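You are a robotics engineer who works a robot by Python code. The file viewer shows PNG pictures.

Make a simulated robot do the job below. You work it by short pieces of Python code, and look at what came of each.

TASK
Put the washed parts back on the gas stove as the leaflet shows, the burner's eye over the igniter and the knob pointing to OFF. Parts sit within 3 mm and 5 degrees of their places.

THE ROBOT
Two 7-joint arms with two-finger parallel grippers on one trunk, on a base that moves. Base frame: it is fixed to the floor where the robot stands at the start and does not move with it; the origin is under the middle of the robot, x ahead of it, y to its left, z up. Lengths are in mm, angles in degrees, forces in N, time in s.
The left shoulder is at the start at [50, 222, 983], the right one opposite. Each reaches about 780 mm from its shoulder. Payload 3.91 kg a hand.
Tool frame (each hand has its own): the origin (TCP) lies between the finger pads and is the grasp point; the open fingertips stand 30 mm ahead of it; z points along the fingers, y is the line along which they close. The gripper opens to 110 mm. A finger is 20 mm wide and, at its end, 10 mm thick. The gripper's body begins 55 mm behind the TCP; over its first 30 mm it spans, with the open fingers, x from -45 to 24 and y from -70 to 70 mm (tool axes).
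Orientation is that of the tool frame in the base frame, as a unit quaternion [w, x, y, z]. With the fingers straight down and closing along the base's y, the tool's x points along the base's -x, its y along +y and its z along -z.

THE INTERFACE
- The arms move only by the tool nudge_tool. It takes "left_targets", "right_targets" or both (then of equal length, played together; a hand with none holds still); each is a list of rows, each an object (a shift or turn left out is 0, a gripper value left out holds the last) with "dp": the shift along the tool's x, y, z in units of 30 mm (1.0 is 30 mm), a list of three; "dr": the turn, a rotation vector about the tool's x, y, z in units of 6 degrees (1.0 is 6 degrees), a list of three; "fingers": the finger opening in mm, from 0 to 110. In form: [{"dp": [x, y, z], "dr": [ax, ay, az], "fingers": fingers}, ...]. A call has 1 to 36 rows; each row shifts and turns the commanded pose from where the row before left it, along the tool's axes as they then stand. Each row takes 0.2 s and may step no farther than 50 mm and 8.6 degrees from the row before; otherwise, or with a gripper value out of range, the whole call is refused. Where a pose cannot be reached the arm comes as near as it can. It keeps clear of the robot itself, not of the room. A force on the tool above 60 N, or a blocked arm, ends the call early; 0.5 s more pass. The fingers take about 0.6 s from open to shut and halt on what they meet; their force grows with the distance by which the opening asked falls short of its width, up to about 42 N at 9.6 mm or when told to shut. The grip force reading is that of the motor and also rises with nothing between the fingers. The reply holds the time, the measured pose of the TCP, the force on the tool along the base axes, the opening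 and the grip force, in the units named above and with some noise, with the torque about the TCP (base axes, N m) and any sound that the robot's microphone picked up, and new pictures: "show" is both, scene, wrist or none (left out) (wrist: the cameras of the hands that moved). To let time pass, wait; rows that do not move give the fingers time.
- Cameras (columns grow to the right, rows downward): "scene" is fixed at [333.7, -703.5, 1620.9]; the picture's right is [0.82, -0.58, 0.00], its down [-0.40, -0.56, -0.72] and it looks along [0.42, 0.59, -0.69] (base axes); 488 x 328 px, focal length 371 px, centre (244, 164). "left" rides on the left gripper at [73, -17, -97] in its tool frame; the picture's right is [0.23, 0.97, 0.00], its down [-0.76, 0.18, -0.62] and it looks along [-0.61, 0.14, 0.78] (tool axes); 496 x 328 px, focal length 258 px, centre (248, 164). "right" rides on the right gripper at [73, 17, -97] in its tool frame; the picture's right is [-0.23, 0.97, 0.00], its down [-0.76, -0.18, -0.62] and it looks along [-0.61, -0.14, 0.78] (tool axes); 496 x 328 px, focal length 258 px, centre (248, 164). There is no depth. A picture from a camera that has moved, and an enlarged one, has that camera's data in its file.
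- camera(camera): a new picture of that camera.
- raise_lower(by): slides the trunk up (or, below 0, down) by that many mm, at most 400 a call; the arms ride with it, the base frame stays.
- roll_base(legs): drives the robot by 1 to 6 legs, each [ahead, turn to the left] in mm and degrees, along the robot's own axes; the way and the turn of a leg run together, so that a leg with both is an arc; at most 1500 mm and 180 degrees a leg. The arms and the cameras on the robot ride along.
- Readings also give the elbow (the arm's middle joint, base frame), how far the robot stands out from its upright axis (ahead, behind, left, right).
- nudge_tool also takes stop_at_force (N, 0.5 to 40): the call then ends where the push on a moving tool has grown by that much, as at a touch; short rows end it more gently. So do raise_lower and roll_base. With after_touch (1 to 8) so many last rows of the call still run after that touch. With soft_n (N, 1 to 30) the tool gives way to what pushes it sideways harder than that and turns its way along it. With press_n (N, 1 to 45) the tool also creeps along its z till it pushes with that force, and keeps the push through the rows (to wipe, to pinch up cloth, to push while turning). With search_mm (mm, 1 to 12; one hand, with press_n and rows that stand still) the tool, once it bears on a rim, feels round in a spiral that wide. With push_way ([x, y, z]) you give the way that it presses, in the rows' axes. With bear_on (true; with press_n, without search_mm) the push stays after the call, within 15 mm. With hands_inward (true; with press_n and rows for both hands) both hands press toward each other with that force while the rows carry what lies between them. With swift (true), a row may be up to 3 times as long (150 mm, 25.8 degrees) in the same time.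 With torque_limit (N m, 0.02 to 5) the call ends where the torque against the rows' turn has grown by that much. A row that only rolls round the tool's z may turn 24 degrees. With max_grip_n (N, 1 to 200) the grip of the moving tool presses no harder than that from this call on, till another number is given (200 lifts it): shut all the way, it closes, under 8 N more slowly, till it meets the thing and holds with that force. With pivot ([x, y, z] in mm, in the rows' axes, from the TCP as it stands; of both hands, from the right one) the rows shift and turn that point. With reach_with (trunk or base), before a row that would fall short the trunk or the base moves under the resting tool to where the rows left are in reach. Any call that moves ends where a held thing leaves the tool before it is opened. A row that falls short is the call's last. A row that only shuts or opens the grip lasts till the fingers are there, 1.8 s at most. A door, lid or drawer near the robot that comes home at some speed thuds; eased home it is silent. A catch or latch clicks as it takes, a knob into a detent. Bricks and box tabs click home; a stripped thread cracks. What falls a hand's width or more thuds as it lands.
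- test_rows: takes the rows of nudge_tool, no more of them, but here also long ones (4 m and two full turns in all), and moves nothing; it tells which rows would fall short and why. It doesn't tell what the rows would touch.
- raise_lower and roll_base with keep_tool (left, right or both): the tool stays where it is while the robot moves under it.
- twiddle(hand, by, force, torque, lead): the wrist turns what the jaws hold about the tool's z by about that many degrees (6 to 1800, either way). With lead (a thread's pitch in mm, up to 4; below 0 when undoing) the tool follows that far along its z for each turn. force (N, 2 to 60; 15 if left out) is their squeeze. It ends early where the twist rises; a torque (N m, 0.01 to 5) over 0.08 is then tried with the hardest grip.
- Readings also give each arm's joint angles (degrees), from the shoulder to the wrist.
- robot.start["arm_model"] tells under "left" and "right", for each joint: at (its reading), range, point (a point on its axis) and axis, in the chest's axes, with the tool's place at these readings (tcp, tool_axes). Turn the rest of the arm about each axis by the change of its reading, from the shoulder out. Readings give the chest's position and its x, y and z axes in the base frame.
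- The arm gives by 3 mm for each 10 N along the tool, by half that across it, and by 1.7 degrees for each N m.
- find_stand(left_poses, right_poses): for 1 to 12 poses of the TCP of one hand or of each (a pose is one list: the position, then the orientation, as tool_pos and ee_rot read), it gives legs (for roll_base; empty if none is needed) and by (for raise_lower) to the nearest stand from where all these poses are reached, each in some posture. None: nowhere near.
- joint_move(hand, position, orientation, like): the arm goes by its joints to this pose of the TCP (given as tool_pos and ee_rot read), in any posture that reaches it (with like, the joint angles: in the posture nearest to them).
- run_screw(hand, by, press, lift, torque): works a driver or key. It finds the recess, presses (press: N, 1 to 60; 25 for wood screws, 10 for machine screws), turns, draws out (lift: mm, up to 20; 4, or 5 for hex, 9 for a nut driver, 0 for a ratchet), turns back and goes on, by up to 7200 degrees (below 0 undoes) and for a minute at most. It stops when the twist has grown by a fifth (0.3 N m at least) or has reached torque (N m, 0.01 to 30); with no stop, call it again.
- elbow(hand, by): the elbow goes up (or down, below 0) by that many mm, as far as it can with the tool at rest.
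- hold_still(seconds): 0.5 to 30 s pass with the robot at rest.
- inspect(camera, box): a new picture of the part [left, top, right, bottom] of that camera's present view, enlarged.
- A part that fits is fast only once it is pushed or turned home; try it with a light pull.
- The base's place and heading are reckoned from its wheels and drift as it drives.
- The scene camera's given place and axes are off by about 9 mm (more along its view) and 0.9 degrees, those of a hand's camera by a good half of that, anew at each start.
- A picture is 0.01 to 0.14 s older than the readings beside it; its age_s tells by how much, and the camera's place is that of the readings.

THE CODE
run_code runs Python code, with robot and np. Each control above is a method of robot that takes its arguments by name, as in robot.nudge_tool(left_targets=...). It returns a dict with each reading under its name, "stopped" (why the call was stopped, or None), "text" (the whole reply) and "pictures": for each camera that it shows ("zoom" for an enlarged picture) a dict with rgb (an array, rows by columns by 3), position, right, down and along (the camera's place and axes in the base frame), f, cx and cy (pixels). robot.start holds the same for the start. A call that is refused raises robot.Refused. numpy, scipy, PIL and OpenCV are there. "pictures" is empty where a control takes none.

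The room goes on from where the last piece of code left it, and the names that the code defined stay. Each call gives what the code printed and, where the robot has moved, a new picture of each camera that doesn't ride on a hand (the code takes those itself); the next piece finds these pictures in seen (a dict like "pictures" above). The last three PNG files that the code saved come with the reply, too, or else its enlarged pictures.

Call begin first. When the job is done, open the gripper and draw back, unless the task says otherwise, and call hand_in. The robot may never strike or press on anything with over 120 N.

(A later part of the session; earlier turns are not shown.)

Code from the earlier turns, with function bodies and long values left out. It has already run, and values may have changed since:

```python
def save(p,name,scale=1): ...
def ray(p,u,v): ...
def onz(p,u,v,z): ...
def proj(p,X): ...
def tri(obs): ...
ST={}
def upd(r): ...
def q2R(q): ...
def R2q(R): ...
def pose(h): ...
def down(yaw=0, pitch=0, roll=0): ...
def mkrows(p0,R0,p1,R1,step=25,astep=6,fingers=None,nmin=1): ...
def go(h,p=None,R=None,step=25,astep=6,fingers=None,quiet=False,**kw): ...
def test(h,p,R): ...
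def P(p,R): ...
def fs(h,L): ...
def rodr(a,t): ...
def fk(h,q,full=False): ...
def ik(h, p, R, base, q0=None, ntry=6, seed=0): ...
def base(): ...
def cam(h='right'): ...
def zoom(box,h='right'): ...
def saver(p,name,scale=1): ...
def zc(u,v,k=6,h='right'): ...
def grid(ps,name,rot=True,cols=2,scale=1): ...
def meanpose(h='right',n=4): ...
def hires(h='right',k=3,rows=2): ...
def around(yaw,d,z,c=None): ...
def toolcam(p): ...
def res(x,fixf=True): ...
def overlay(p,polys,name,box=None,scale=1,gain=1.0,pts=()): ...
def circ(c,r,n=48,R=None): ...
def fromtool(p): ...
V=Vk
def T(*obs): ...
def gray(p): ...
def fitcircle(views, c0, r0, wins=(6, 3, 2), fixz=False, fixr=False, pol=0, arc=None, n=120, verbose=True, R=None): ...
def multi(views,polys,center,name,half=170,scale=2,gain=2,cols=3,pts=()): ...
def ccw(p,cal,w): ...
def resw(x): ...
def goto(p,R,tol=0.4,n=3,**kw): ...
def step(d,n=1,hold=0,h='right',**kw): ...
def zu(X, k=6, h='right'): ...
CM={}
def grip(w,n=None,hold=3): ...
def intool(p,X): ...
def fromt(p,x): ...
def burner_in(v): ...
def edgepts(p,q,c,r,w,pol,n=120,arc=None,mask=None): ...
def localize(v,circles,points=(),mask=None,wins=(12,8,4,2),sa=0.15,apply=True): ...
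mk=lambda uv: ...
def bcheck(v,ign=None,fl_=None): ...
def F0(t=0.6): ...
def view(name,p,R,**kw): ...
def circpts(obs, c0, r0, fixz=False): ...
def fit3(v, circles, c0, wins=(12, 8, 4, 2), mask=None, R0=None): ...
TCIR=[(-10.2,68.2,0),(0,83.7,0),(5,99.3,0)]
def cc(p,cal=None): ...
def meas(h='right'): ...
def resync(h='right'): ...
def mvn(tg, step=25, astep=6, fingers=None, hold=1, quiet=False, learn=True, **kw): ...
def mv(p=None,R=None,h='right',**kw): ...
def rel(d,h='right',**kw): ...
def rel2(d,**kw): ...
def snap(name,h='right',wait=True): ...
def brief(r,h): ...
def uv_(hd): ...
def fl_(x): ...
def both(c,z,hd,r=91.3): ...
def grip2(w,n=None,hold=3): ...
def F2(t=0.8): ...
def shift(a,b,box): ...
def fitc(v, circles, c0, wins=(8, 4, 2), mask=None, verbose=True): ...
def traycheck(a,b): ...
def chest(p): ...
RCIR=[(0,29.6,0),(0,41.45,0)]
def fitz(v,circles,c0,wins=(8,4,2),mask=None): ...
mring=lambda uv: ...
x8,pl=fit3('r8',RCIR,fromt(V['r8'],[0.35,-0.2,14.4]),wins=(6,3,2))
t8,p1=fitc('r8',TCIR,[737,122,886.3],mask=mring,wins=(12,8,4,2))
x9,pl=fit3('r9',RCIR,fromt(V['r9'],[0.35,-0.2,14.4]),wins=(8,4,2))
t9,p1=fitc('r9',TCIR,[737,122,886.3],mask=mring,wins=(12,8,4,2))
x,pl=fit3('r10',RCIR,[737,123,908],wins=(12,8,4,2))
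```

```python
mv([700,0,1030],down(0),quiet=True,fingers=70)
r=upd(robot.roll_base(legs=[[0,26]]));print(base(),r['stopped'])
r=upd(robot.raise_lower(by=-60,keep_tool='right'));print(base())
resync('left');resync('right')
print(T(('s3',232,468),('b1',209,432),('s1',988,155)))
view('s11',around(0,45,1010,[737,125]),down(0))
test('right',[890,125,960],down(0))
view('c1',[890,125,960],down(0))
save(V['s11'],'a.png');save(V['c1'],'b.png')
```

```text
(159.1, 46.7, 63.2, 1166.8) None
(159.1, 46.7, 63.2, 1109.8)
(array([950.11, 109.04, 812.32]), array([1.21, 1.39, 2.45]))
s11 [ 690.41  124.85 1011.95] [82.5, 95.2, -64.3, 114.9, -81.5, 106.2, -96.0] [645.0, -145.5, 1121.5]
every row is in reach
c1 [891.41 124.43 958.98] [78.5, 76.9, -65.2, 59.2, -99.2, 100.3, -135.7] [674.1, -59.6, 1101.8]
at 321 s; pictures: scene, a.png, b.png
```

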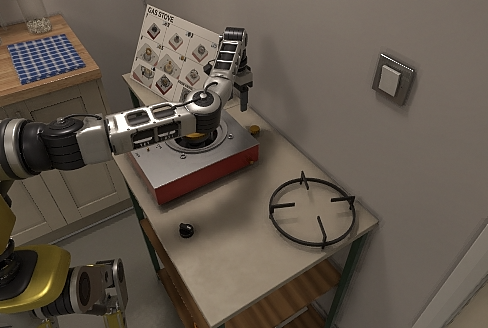

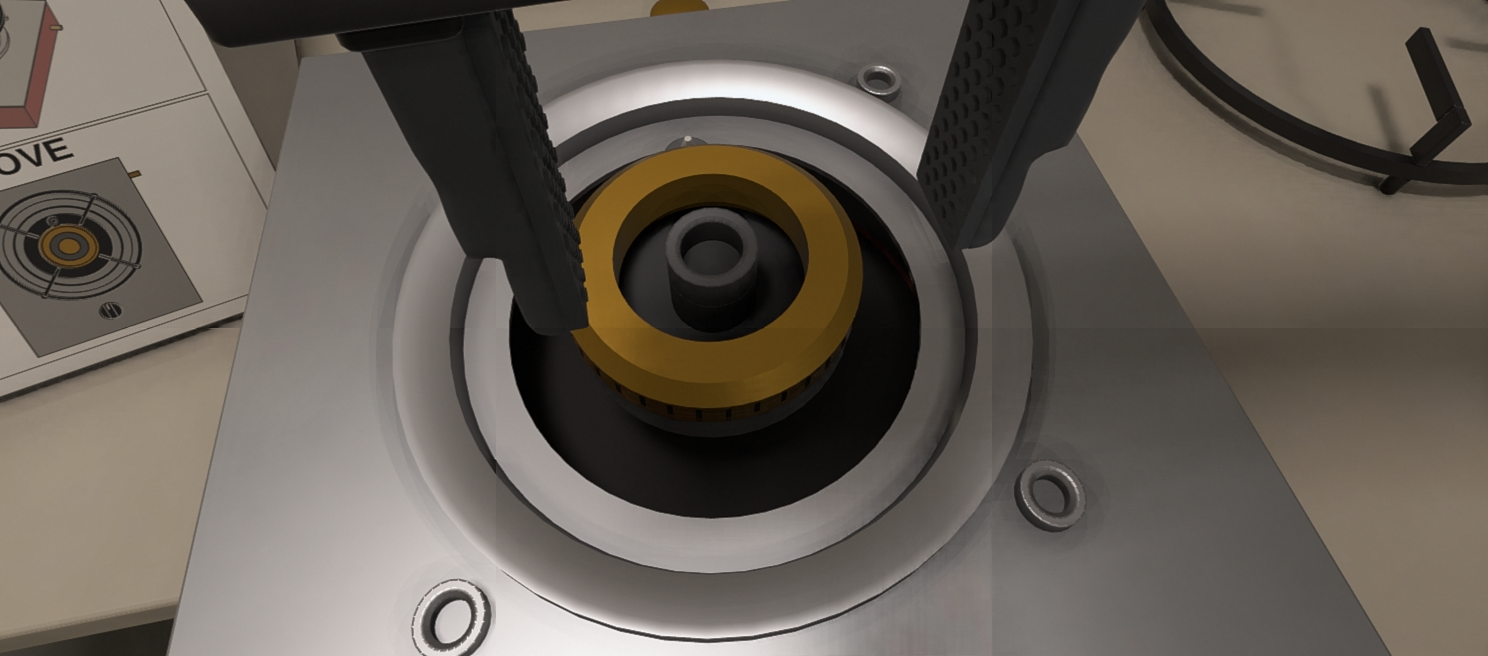

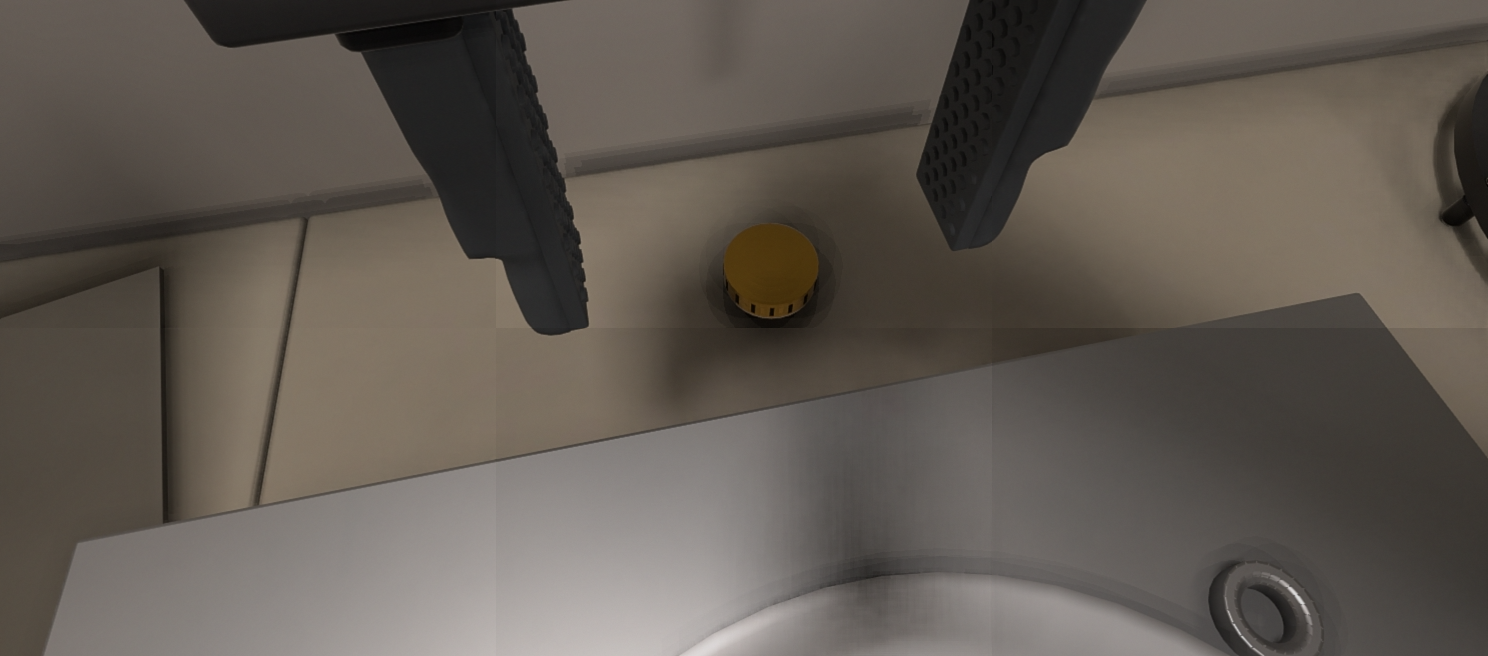

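```python
q=cc(V['c1']);print('table back edge',onz(q,750,150,799),onz(q,1300,68,799),'stove back',onz(q,750,410,884))
test('right',[925,160,915],down(-75,18))
view('c2',[925,160,915],down(-75,18))
save(V['c2'],'a.png')
V['c3']=zu([945,110,815],6);V['c3']['tool']=V['c2']['tool'];save(V['c3'],'b.png',2)
```

```text
table back edge [1015.55   93.87  799.  ] [1005.12 -171.43  799.  ] stove back [876.12 130.15 884.  ]
every row is in reach
c2 [924.23 159.85 914.23] [81.0, 55.2, -69.7, 31.9, -120.3, 99.4, -68.1] [670.8, 50.9, 1089.4]
at 325 s; pictures: scene, a.png, b.png
```

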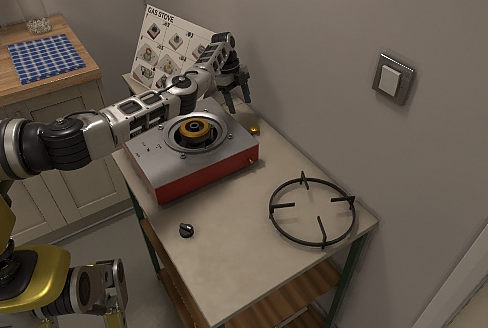

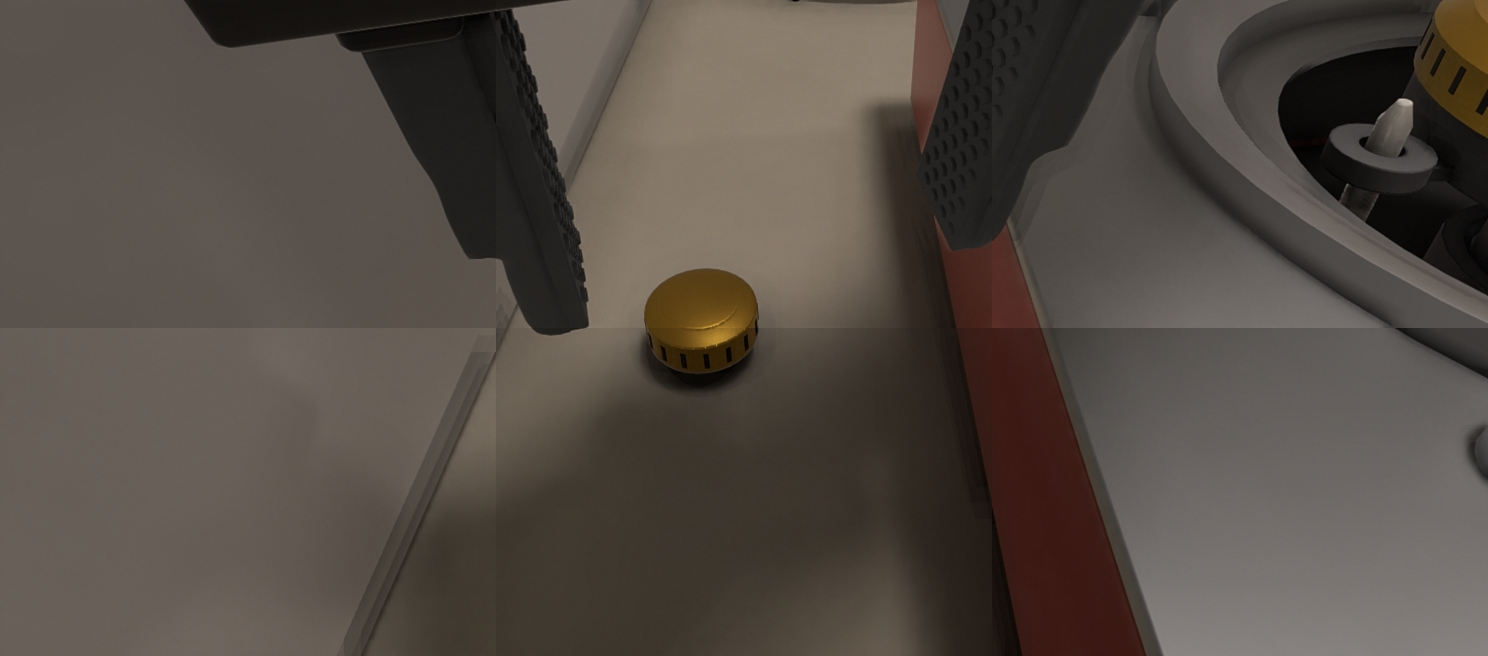

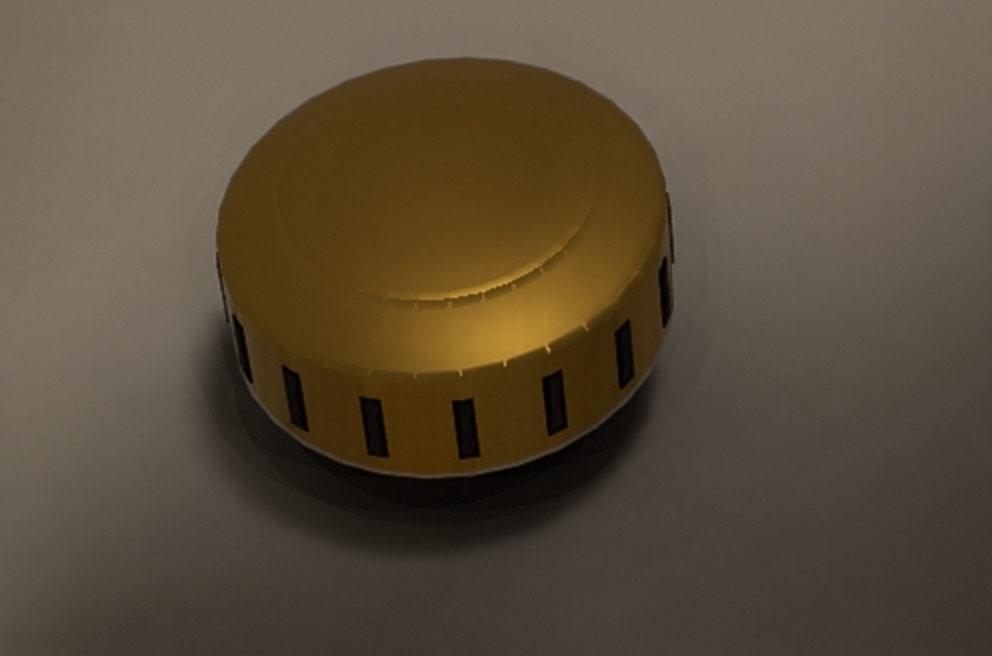

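```python
ct=circpts({'c1':[(724,266),(819,264),(772,304),(772,224)],'c3':[(109,120),(333,103),(215,189),(290,165),(140,172)]},[945,110,820],17)
ct=fitcircle(['c1','c3'],ct[:3],ct[3],wins=(3,2))
for z_ in(806,808,810,812):print(z_,np.linalg.norm(onz(cc(V['c3']),215,239,z_)[:2]-ct[:2]).round(1),end='; ')
print()
overlay(V['c3'],[circ(ct[:3],ct[3]),circ(ct[:3]-[0,0,10],ct[3])],'a.png',scale=2,gain=1.5)
for yaw,pitch in((0,0),(-30,0),(-45,0),(0,8)):
    print(yaw,pitch,ik('right',[ct[0],ct[1],840],down(yaw,pitch),base(),q0=ST['right_joint angles'],ntry=1)[0],down(yaw,pitch).apply([76,24,-98])+[ct[0],ct[1],840])
```

```text
pts [948.29 103.08 821.08  16.28] res 0.97
c [947.36 103.54 821.08] r 16.47 n [109, 40] mad 0.59
806 11.6; 808 13.2; 810 14.8; 812 16.5; 
0 0 (np.float64(0.0), np.float64(13.2), array([  75.,   61.,  -80.,   20.,  -89.,   82., -159.]), array([ 674.,   19., 1070.])) [871.36 127.54 938.  ]
-30 0 (np.float64(0.0), np.float64(17.5), array([  75.,   61.,  -80.,   20.,  -90.,   82., -129.]), array([ 674.,   19., 1070.])) [893.54 162.32 938.  ]
-45 0 (np.float64(0.0), np.float64(17.5), array([  74.,   61.,  -79.,   20.,  -90.,   82., -114.]), array([ 674.,   19., 1070.])) [910.59 174.25 938.  ]
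0 8 (np.float64(0.0), np.float64(27.2), array([  70.,   72.,  -79.,   44.,  -93.,   74., -145.]), array([ 675.,  -39., 1076.])) [858.46 127.54 926.47]
at 325 s; pictures: a.png
```

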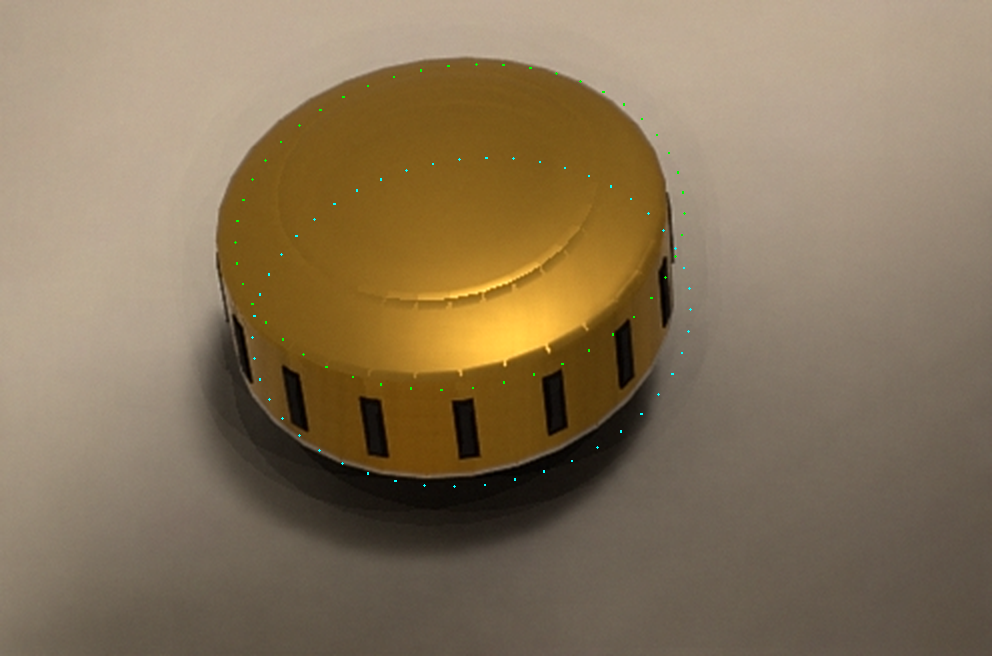

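```python
mv([915,125,950],down(-2),quiet=True,fingers=52)
test('right',[948,103.5,840],down(-2))
mv([948,103.5,915],down(-2),step=10,stop_at_force=6)
r=mv([948,103.5,868],down(-2),step=5,stop_at_force=5)
snap('c4');V['c5']=zu([948,103.5,818],6);V['c5']['tool']=V['c4']['tool']
xc=fitcircle(['c5'],[948,103.5,821.3],16.5,wins=(25,12,6,3),fixz=True,arc=(-100,100));print(intool(V['c5'],xc[:3]))
overlay(V['c5'],[circ(xc[:3],xc[3]),circ(xc[:3]-[0,0,10],xc[3])],'a.png',scale=2,gain=1.5);save(V['c4'],'b.png')
print(ST['right_joint angles'],ST['right_elbow'])
```

```text
every row is in reach
right t 330.4 pos [947.9 102.9 913.9] z [-0. -0. -1.] yaw -2.2 F [0.3, -0.4, -0.5] T [0.02, 0.01, 0.02] open 52.0 grip 0.0 stopped None
    cmd [947.93 103.4  914.73] meas-target [-0.29 -0.4  -1.08]
right t 332.8 pos [949.8 101.9 868. ] z [-0. -0. -1.] yaw -2.2 F [0.4, -0.9, -0.1] T [-0.02, 0.06, 0.01] open 52.0 grip 0.1 stopped None
    cmd [948.09 103.15 867.99] meas-target [ 0.36 -1.4  -0.03]
c [947.16 102.88 821.3 ] r 16.41 n [120] mad 0.24
[ 1.17  0.31 46.68]
[73.6, 63.3, -65.1, 24.6, -102.5, 87.5, -154.6] [675.0, 9.9, 1073.1]
at 333 s; pictures: scene, a.png, b.png
```

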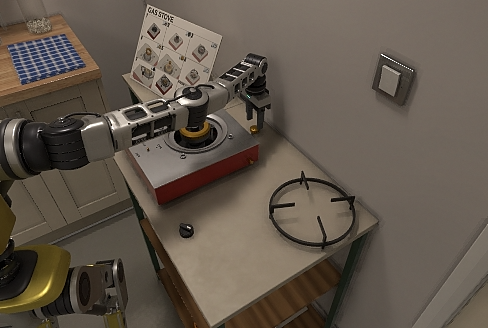

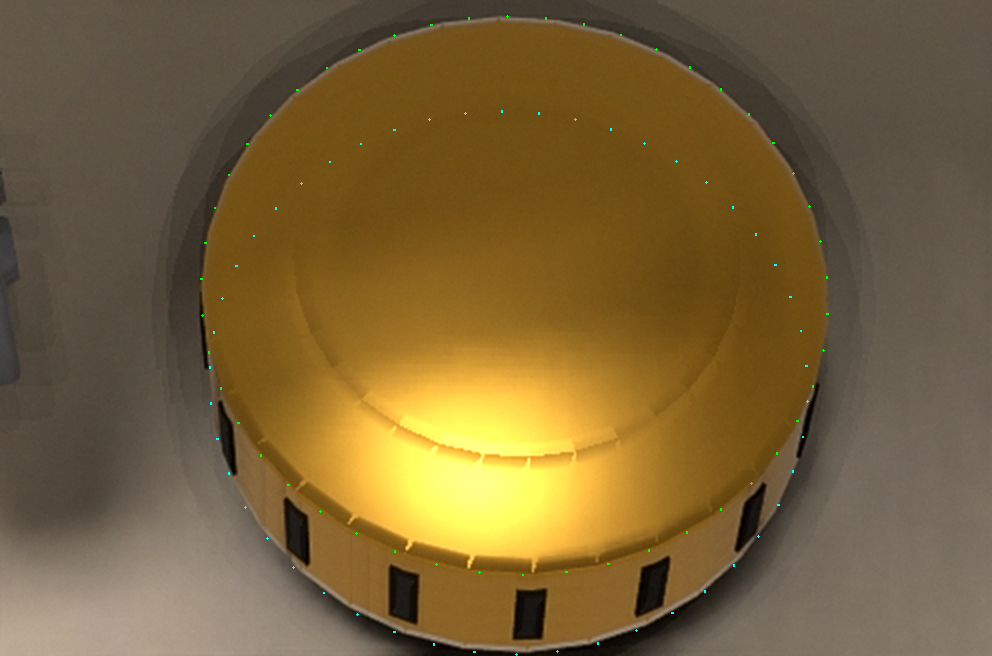

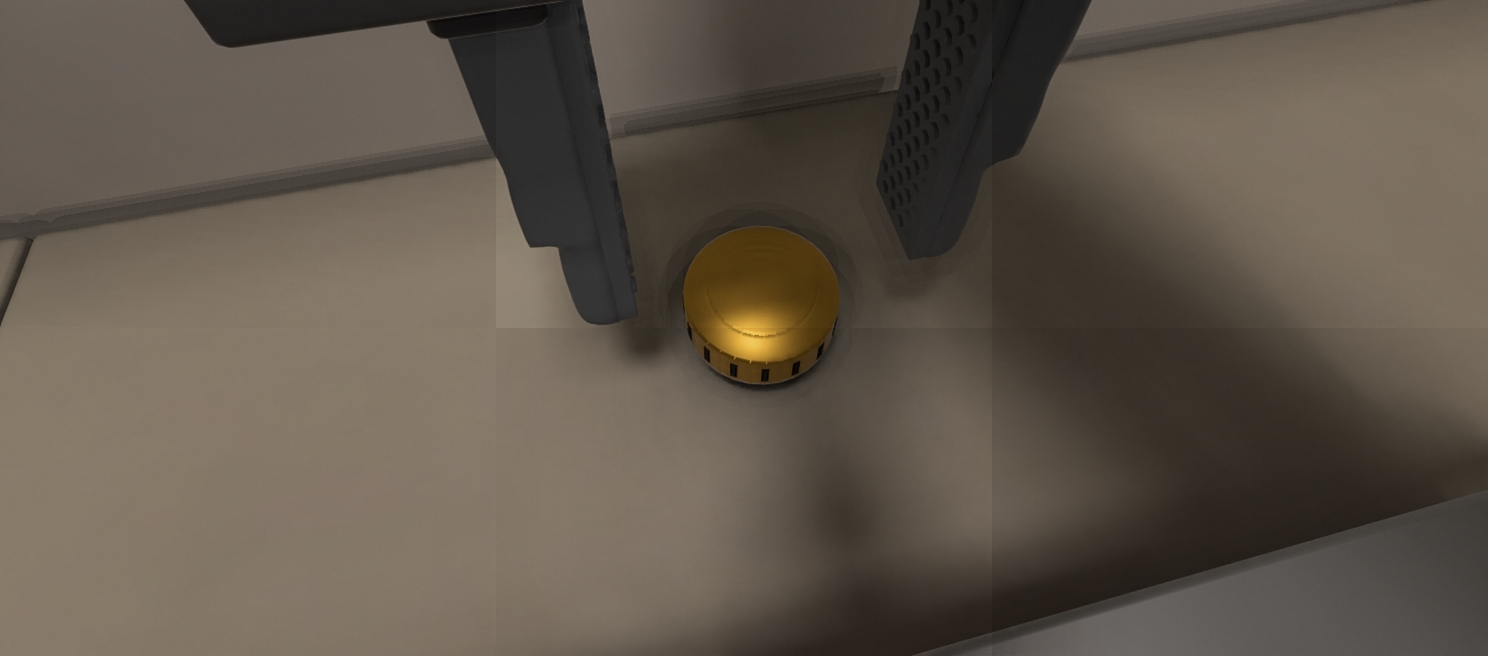

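```python
r=rel(CM['R'].apply([1.0,0.3,27.5]),step=3,stop_at_force=4,learn=False)
def capfit(nm,guess,wins=(25,12,6,3)):
    upd(robot.hold_still(seconds=0.5))
    z=zu(CM['est']+CM['R'].apply(guess),4);z['tool']=(CM['est'].copy(),pose('right')[1]);V[nm]=z
    x=fitcircle([nm],fromt(z,guess),16.42,wins=wins,fixr=True,arc=(-110,110));print('cap in tool',intool(z,x[:3]));return x
xc=capfit('c6',[0,0,19.3])
if not r['stopped']:
    grip(38,hold=1);grip(0,15)
    xc=capfit('c7',intool(V['c6'],xc[:3]))
    rel([0,0,12],step=3,learn=False);xc=capfit('c8',intool(V['c7'],xc[:3]))
    overlay(V['c8'],[circ(xc[:3],xc[3]),circ(xc[:3]-[0,0,10],xc[3])],'a.png',scale=2,gain=1.5)
```

```text
right t 335.7 pos [947.7 102.  839.8] z [-0. -0. -1.] yaw -2.2 F [-0.4, -0.5, 0.4] T [0.03, 0.01, 0.02] open 52.0 grip 0.2 stopped None
    cmd [947.1  103.46 840.49] meas-target [-0.19 -1.71 -1.37]
c [947.62 103.47 820.64] r 16.42 n [117] mad 0.32
cap in tool [-0.54  0.93 19.16]
right t 336.9 pos [947.8 102.  840.1] z [ 0. -0. -1.] yaw -2.2 F [-0.6, -0.6, 0.5] T [-0.02, -0.01, -0.01] open 38.2 grip 0.0 stopped None
right t 338.3 pos [947.8 102.  840.1] z [ 0. -0. -1.] yaw -2.2 F [0.7, 0.1, 0.7] T [-0.01, 0.0, -0.02] open 32.6 grip 12.5 stopped None
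c [948.   102.53 819.86] r 16.42 n [105] mad 0.40
cap in tool [-0.96  0.   19.95]
right t 340.0 pos [949.1 101.8 851.1] z [-0. -0. -1.] yaw -2.2 F [0.0, 0.4, -0.3] T [0.02, 0.0, 0.05] open 32.6 grip 12.4 stopped None
    cmd [947.1  103.46 852.49] meas-target [ 1.31 -0.41 -1.22]
c [949.96 102.58 830.29] r 16.42 n [110] mad 0.61
cap in tool [-2.19 -0.55 21.59]
at 340 s; pictures: scene, a.png
```

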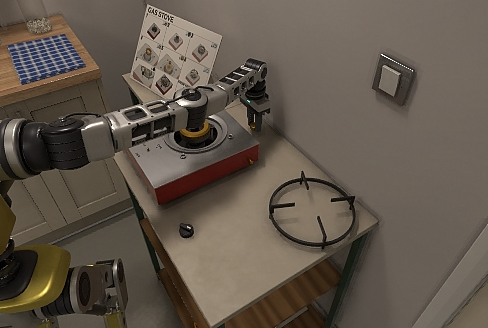

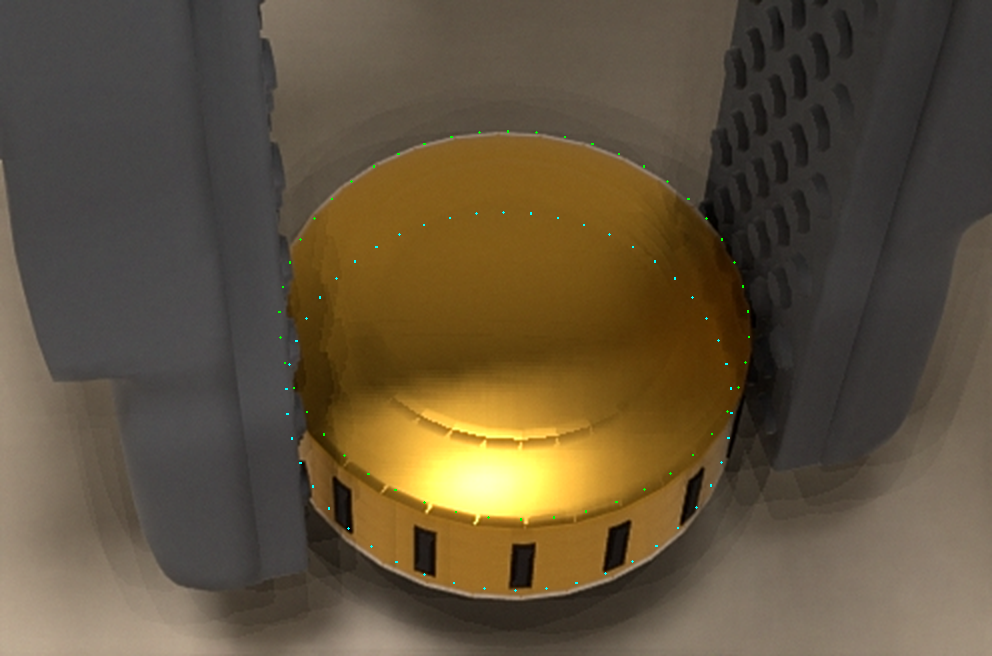

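```python
for nm in('c6','c7','c8'):
    x=fitcircle([nm],fromt(V[nm],[-0.5,0,19.3]),16.42,wins=(12,6,3),fixz=True,arc=(-70,70),verbose=False);print(nm,intool(V[nm],x[:3]),x[3])
rel([-3,0,60],step=10,quiet=True)
mv([930,108,985],quiet=True)
b0=onz(cc(V['s11']),712,246,911);rg,_=fitc('s11',RCIR,b0-[0,0,3],wins=(12,6,3,2))
tb=fitz('s11',[(0,13.75,0),(-1,9.4,1)],[b0[0],b0[1],rg[2]+3]);print('tube-ring',tb-rg)
mv([tb[0]+0.5,tb[1],985],down(-2),quiet=True)
snap('c9')
mcap=lambda uv:(np.abs(uv[:,0]-765)<85)&(uv[:,1]>345)|(uv[:,1]>345)
rg9,pl=fitc('c9',RCIR,rg,wins=(12,6,3,2),mask=mcap);tb9=fitz('c9',[(0,13.75,0),(-1,9.4,1)],rg9+[0,0,3],mask=mcap)
print('stem at',fromt(V['c9'],[-0.5,0,41]))
overlay(V['c9'],pl+[circ(tb9,13.75),circ(tb9-[0,0,1],9.4)],'a.png',gain=1.5)
```

```text
c6 [-0.53  0.86 19.3 ] 16.51829809898231
c7 [-0.44  0.25 19.3 ] 16.41671083630034
c8 [-1.44  0.09 19.3 ] 15.441045586149084
s11 centre [735.57 127.63 908.21] in tool [-45.18   2.51 103.74] n [158, 133] mad 0.25
s11 centre [735.46 127.4  911.21] n [160, 160] mad 0.25
tube-ring [-0.11 -0.23  3.  ]
c9 centre [736.32 126.88 908.96] in tool [-0.45 -0.07 75.29] n [79, 80] mad 0.25
c9 centre [735.97 126.61 911.96] n [70, 74] mad 0.24
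stem at [736.45 126.74 943.25]
at 346 s; pictures: scene, a.png
```

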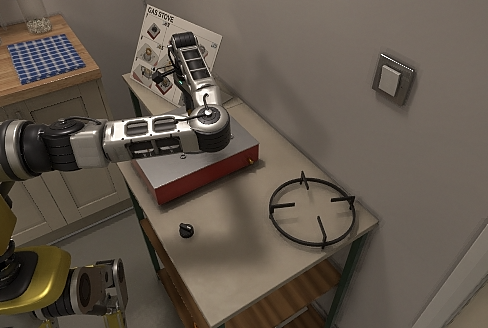

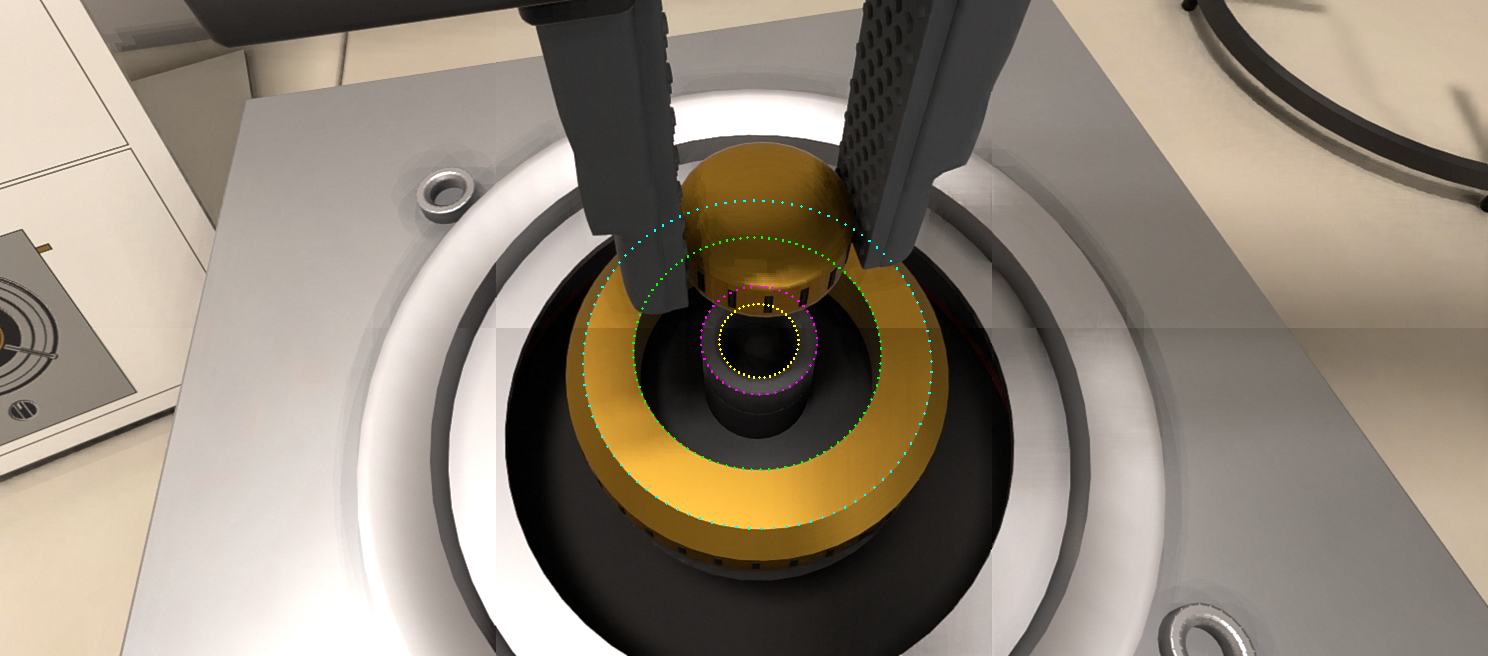

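```python
rel([-0.3,0,-27],step=5,stop_at_force=4,learn=False)
xc=capfit('c10',[-0.5,0,19.3],wins=(6,3))
snap('c11')
mcap=lambda uv:(uv[:,1]>345)
rg9,pl=fitc('c11',RCIR,rg,wins=(12,6,3,2),mask=mcap);print('ring',rg9,'stem at',fromt(V['c11'],[-0.5,0,41]))
ims=[]
for nm in('c7','c10'):
    p=V[nm];ims.append({'rgb':np.array(overlay(p,[circ(fromt(p,[-0.5,0,19.3]),16.42),circ(fromt(p,[-0.5,0,29.3]),16.42)],None,scale=1.5,gain=1.5))})
grid(ims,'a.png',rot=False);overlay(V['c11'],pl,'b.png',gain=1.5)
```

```text
right t 347.6 pos [735.6 127.  957.1] z [ 0.    0.01 -1.  ] yaw -1.6 F [-0.3, 0.2, -1.0] T [0.0, 0.0, 0.01] open 32.6 grip 12.2 stopped None
    cmd [735.69 127.04 957.7 ] meas-target [-0.63  0.22 -0.25]
c [737.93 126.79 935.94] r 16.42 n [97] mad 1.16
cap in tool [-2.57 -0.42 21.63]
c11 centre [735.49 126.99 908.67] in tool [-0.13 -0.45 48.9 ] n [58, 56] mad 0.25
ring [735.49 126.99 908.67] stem at [735.88 127.39 916.57]
at 349 s; pictures: scene, a.png, b.png
```

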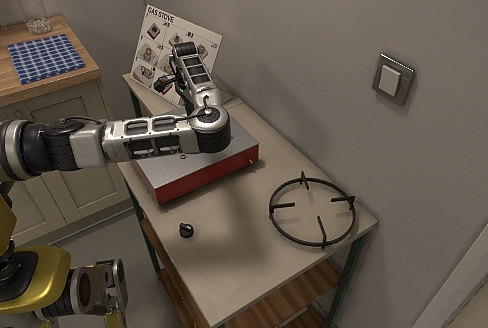

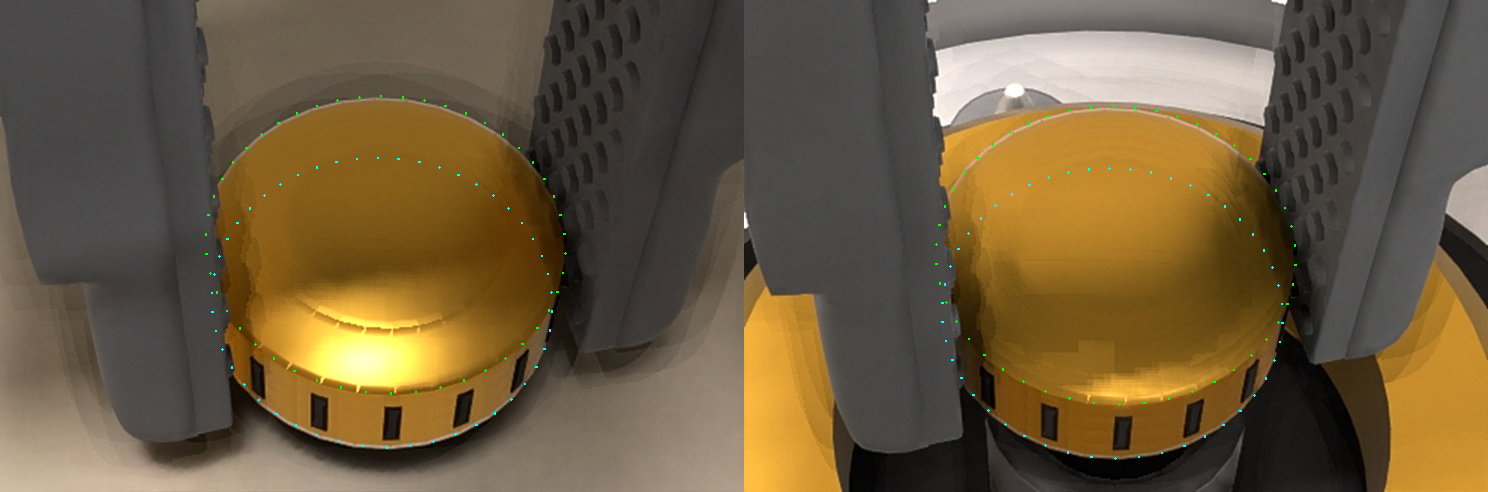

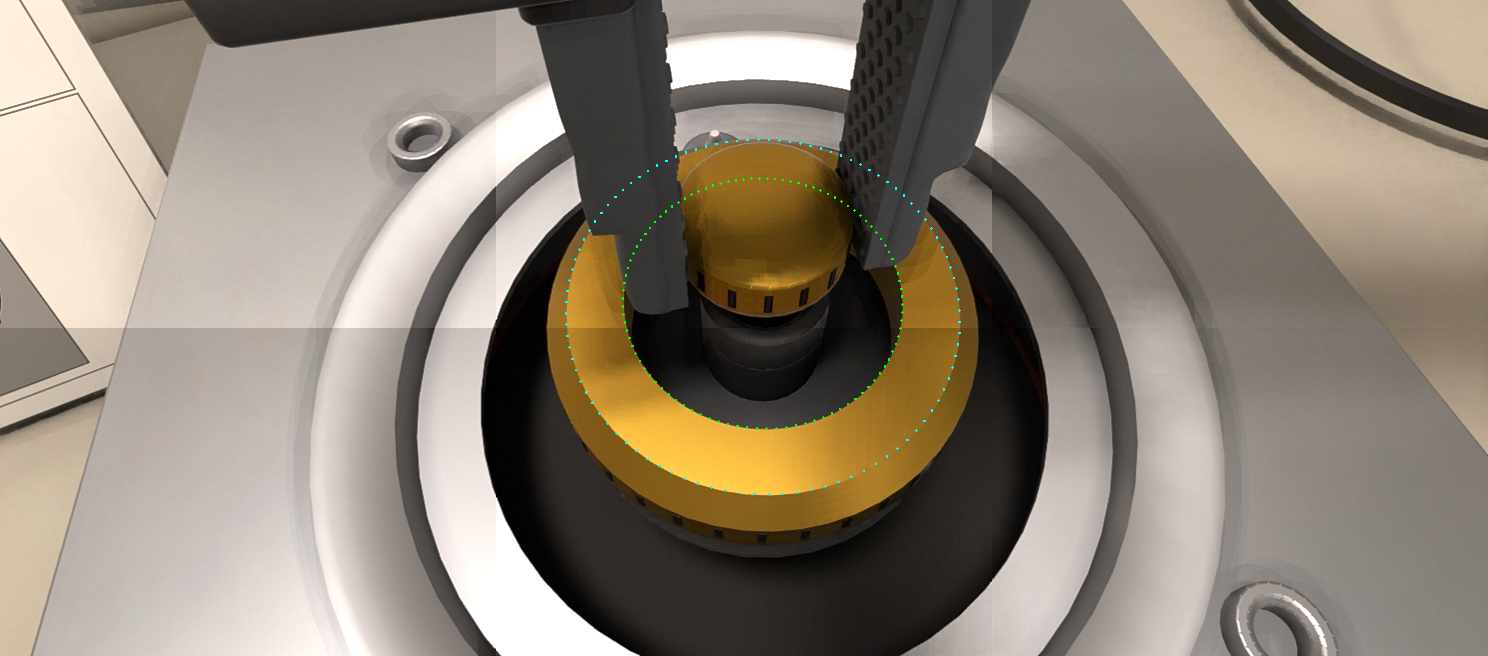

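```python
rel([-0.5,-0.6,-2],learn=False,quiet=True,step=1)
r=rel([0,0,-19],step=0.7,stop_at_force=4,learn=False);F0()
snap('c12');rg9,pl=fitc('c12',RCIR,rg,wins=(12,6,3,2),mask=mcap);print('cap bottom over ring top',fromt(V['c12'],[-0.5,0,29.3])-rg9)
p=V['c12'];overlay(p,pl+[circ(fromt(p,[-0.5,0,19.3]),16.42),circ(fromt(p,[-0.5,0,29.3]),16.42)],'b.png',gain=1.5,box=(500,50,1050,550),scale=2)
```

```text
RESYNC right [-0.98 -0.23  7.58]
right t 354.3 pos [734.7 125.5 944.4] z [-0.    0.01 -1.  ] yaw -1.6 F [-0.7, 0.2, 0.1] T [0.0, 0.01, 0.04] open 32.6 grip 11.9 stopped stopped in row 20 (right hand): the force on the tool changed by as much as was asked; the commanded pose now lies on the row's line, as far along as the tool got
    cmd [734.21 126.22 944.28] meas-target [-0.98 -0.23  7.58]
F [-1.4, -0.9, 0.3] T [0.02, 0.03, -0.01] pos [735.2, 125.1, 944.5]
c12 centre [736.01 126.96 909.69] in tool [-1.85  0.59 34.58] n [41, 45] mad 0.25
cap bottom over ring top [-1.36 -0.59  5.28]
at 355 s; pictures: scene, b.png
```

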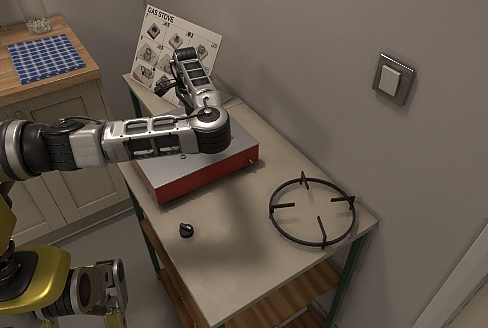

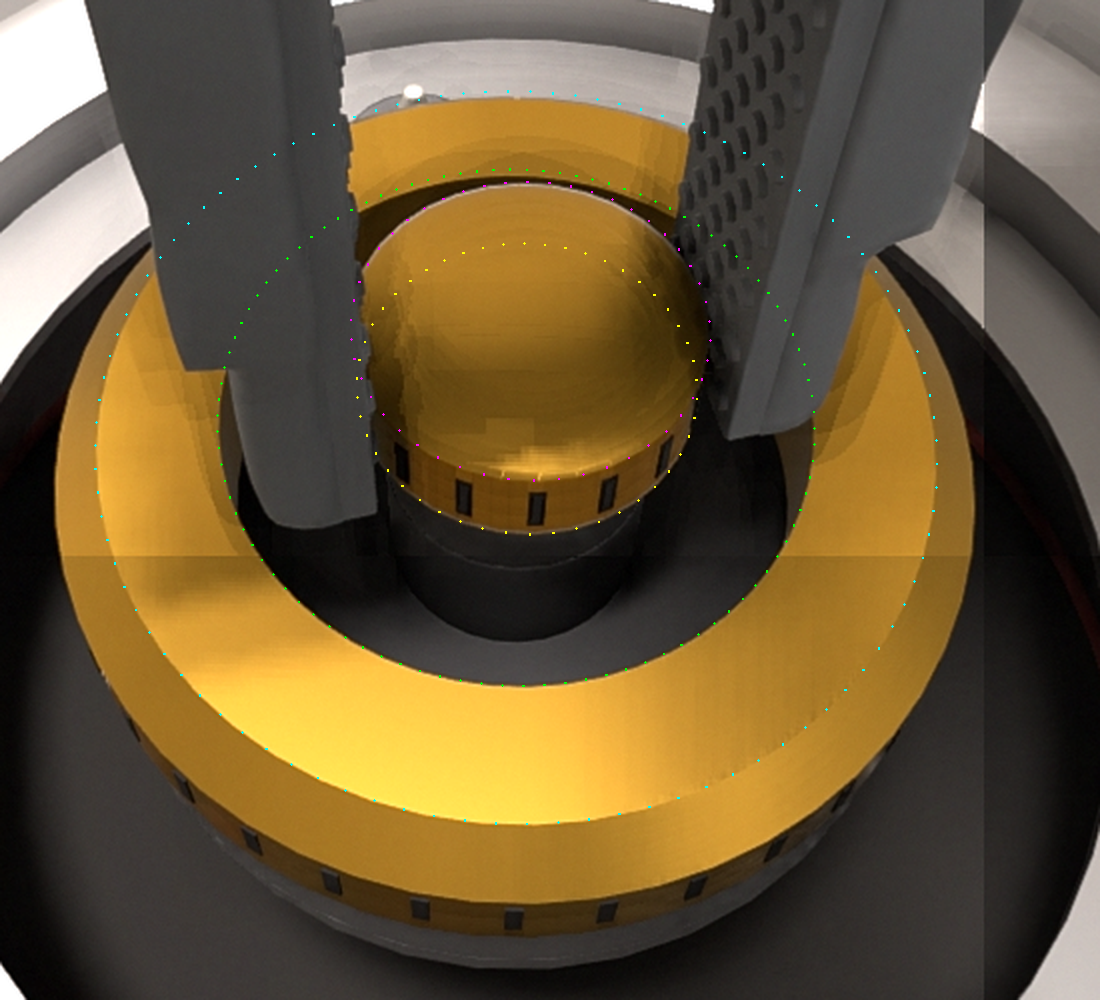

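```python
rel([0.3,0.2,-1.8],learn=False,quiet=True);f=F0()
if f[2]<2.5: rel([0,0,-1.0],learn=False,quiet=True);f=F0()
grip(37,hold=1)
rel([0,0,40],step=6,quiet=True)
grip(80,hold=0)
view('c13',[680,126,965],down(0,32))
save(zu([728,126,911],6),'a.png',2);save(V['c13'],'b.png')
```

```text
F [-0.8, 0.8, 3.9] T [-0.08, -0.02, 0.01] pos [734.9, 125.2, 944.4]
right t 357.6 pos [734.9 125.3 944.4] z [-0.    0.01 -1.  ] yaw -1.7 F [-0.1, -0.9, 0.4] T [-0.01, -0.01, -0.02] open 36.5 grip 0.0 stopped None
right t 359.9 pos [735.  124.5 980.8] z [-0.    0.01 -1.  ] yaw -1.7 F [0.2, 0.3, -0.5] T [0.01, 0.04, 0.01] open 80.4 grip 0.1 stopped None
c13 [681.37 126.1  965.03] [67.6, 97.6, -63.8, 139.4, -116.4, 98.9, -76.7] [639.8, -154.3, 1121.6]
at 362 s; pictures: scene, a.png, b.png
```

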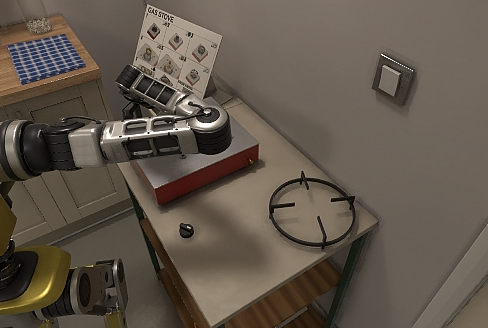

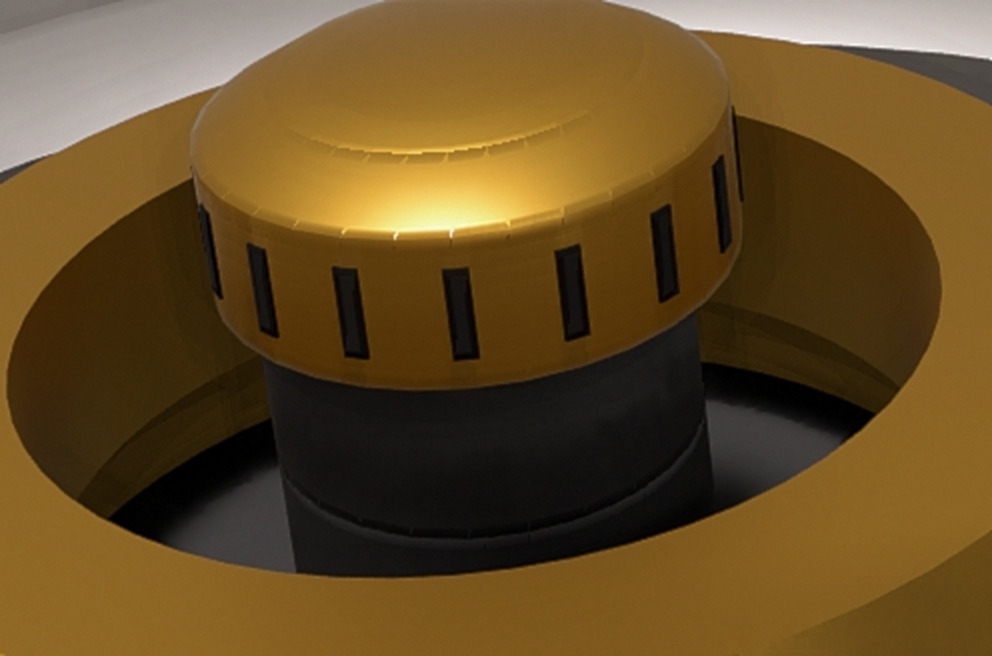

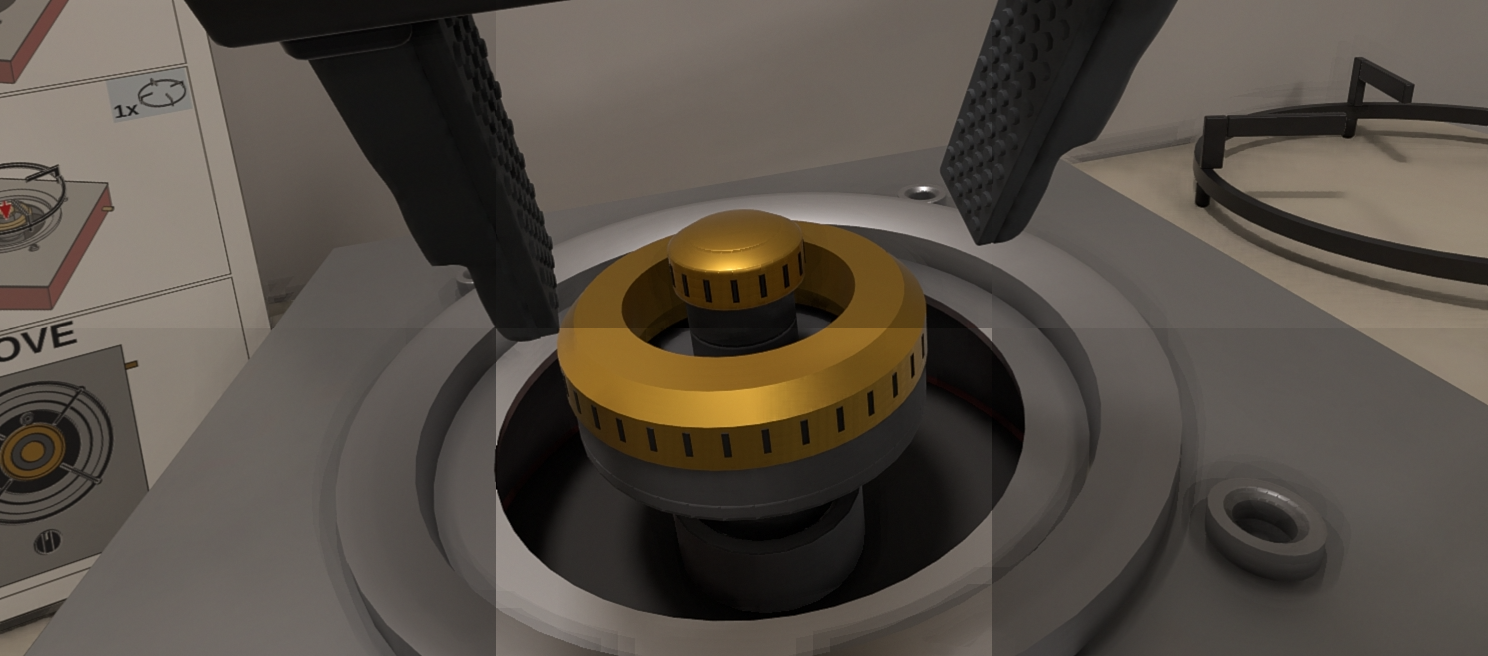

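```python
def zon(v,u,c,r):
    # height at which the ray meets the near side of an upright cylinder
    o,d=ray(cc(V[v]),*u);a=d[:2]@d[:2];b=2*d[:2]@(o[:2]-c[:2]);k=(o[:2]-c[:2])@(o[:2]-c[:2])-r*r
    t=(-b-np.sqrt(b*b-4*a*k))/2/a;return (o+t*d)[2]
rgA,_=fitc('c13',RCIR,[736,127,908.5],wins=(12,6,3,2));rgB,_=fitc('r10',RCIR,[735.8,124.4,908.2],wins=(12,6,3,2))
V['c14']=zu([728,126,911],6);V['c14']['tool']=V['c13']['tool']
print('cap bottom',zon('c14',(230,195),rgA,16.42)-rgA[2],'cap side top',zon('c14',(225,119),rgA,16.42)-rgA[2],'groove',zon('c14',(238,268),rgA,13.75)-rgA[2])
print('before: tube top',zon('r10',(707,238),rgB,13.75)-rgB[2],'groove',zon('r10',(708,276),rgB,13.75)-rgB[2])
overlay(V['r10'],[circ(rgB+[0,0,3],13.75),circ(rgB+[0,0,-9],13.75)],'a.png',box=(620,160,800,300),scale=5,gain=2)
```

```text
c13 centre [736.99 126.64 908.68] in tool [-16.9    0.97  77.35] n [125, 116] mad 0.27
r10 centre [736.32 124.32 907.87] in tool [-40.9    3.74  81.53] n [160, 131] mad 0.27
cap bottom 3.628318250933944 cap side top 13.616474984128104 groove -8.17340031535366
before: tube top 4.034531094503109 groove -7.965780356323876
at 362 s; pictures: a.png
```

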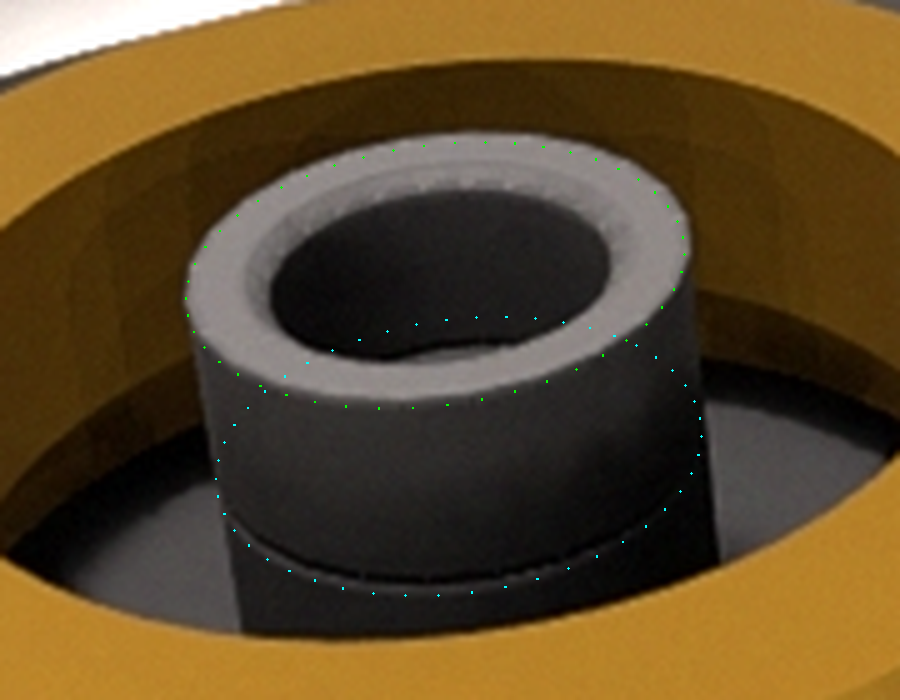

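```python
mv([720,60,1020],down(0),quiet=True,fingers=110)
r=upd(robot.roll_base(legs=[[0,-21]]));print(base(),r['stopped'])
r=upd(robot.raise_lower(by=30,keep_tool='right'));print(base())
resync('left');resync('right')
SP=np.array([868,-275,830.])
view('p1',around(-20,45,1030,SP),down(-20))
view('p2',around(-90,45,1030,SP),down(-90))
view('p3',around(-30,130,930,SP),down(-30,20))
save(V['p1'],'a.png');save(V['p2'],'b.png');save(V['p3'],'c.png')
```

```text
(160.6, 46.1, 41.9, 1102.1) None
(160.6, 46.1, 41.8, 1130.9)
p1 [ 826.65 -260.13 1030.86] [69.7, 90.8, -50.5, 62.4, -98.8, 107.1, -148.0] [552.4, -297.6, 1140.7]
p2 [ 867.09 -230.18 1029.74] [75.5, 77.7, -46.1, 49.0, -112.8, 109.8, -82.7] [592.2, -251.0, 1128.7]
p3 [ 754.62 -210.01  928.71] [57.3, 111.5, -72.7, 110.7, -104.5, 68.0, -101.5] [479.4, -347.7, 1185.3]
at 376 s; pictures: scene, a.png, b.png, c.png
```

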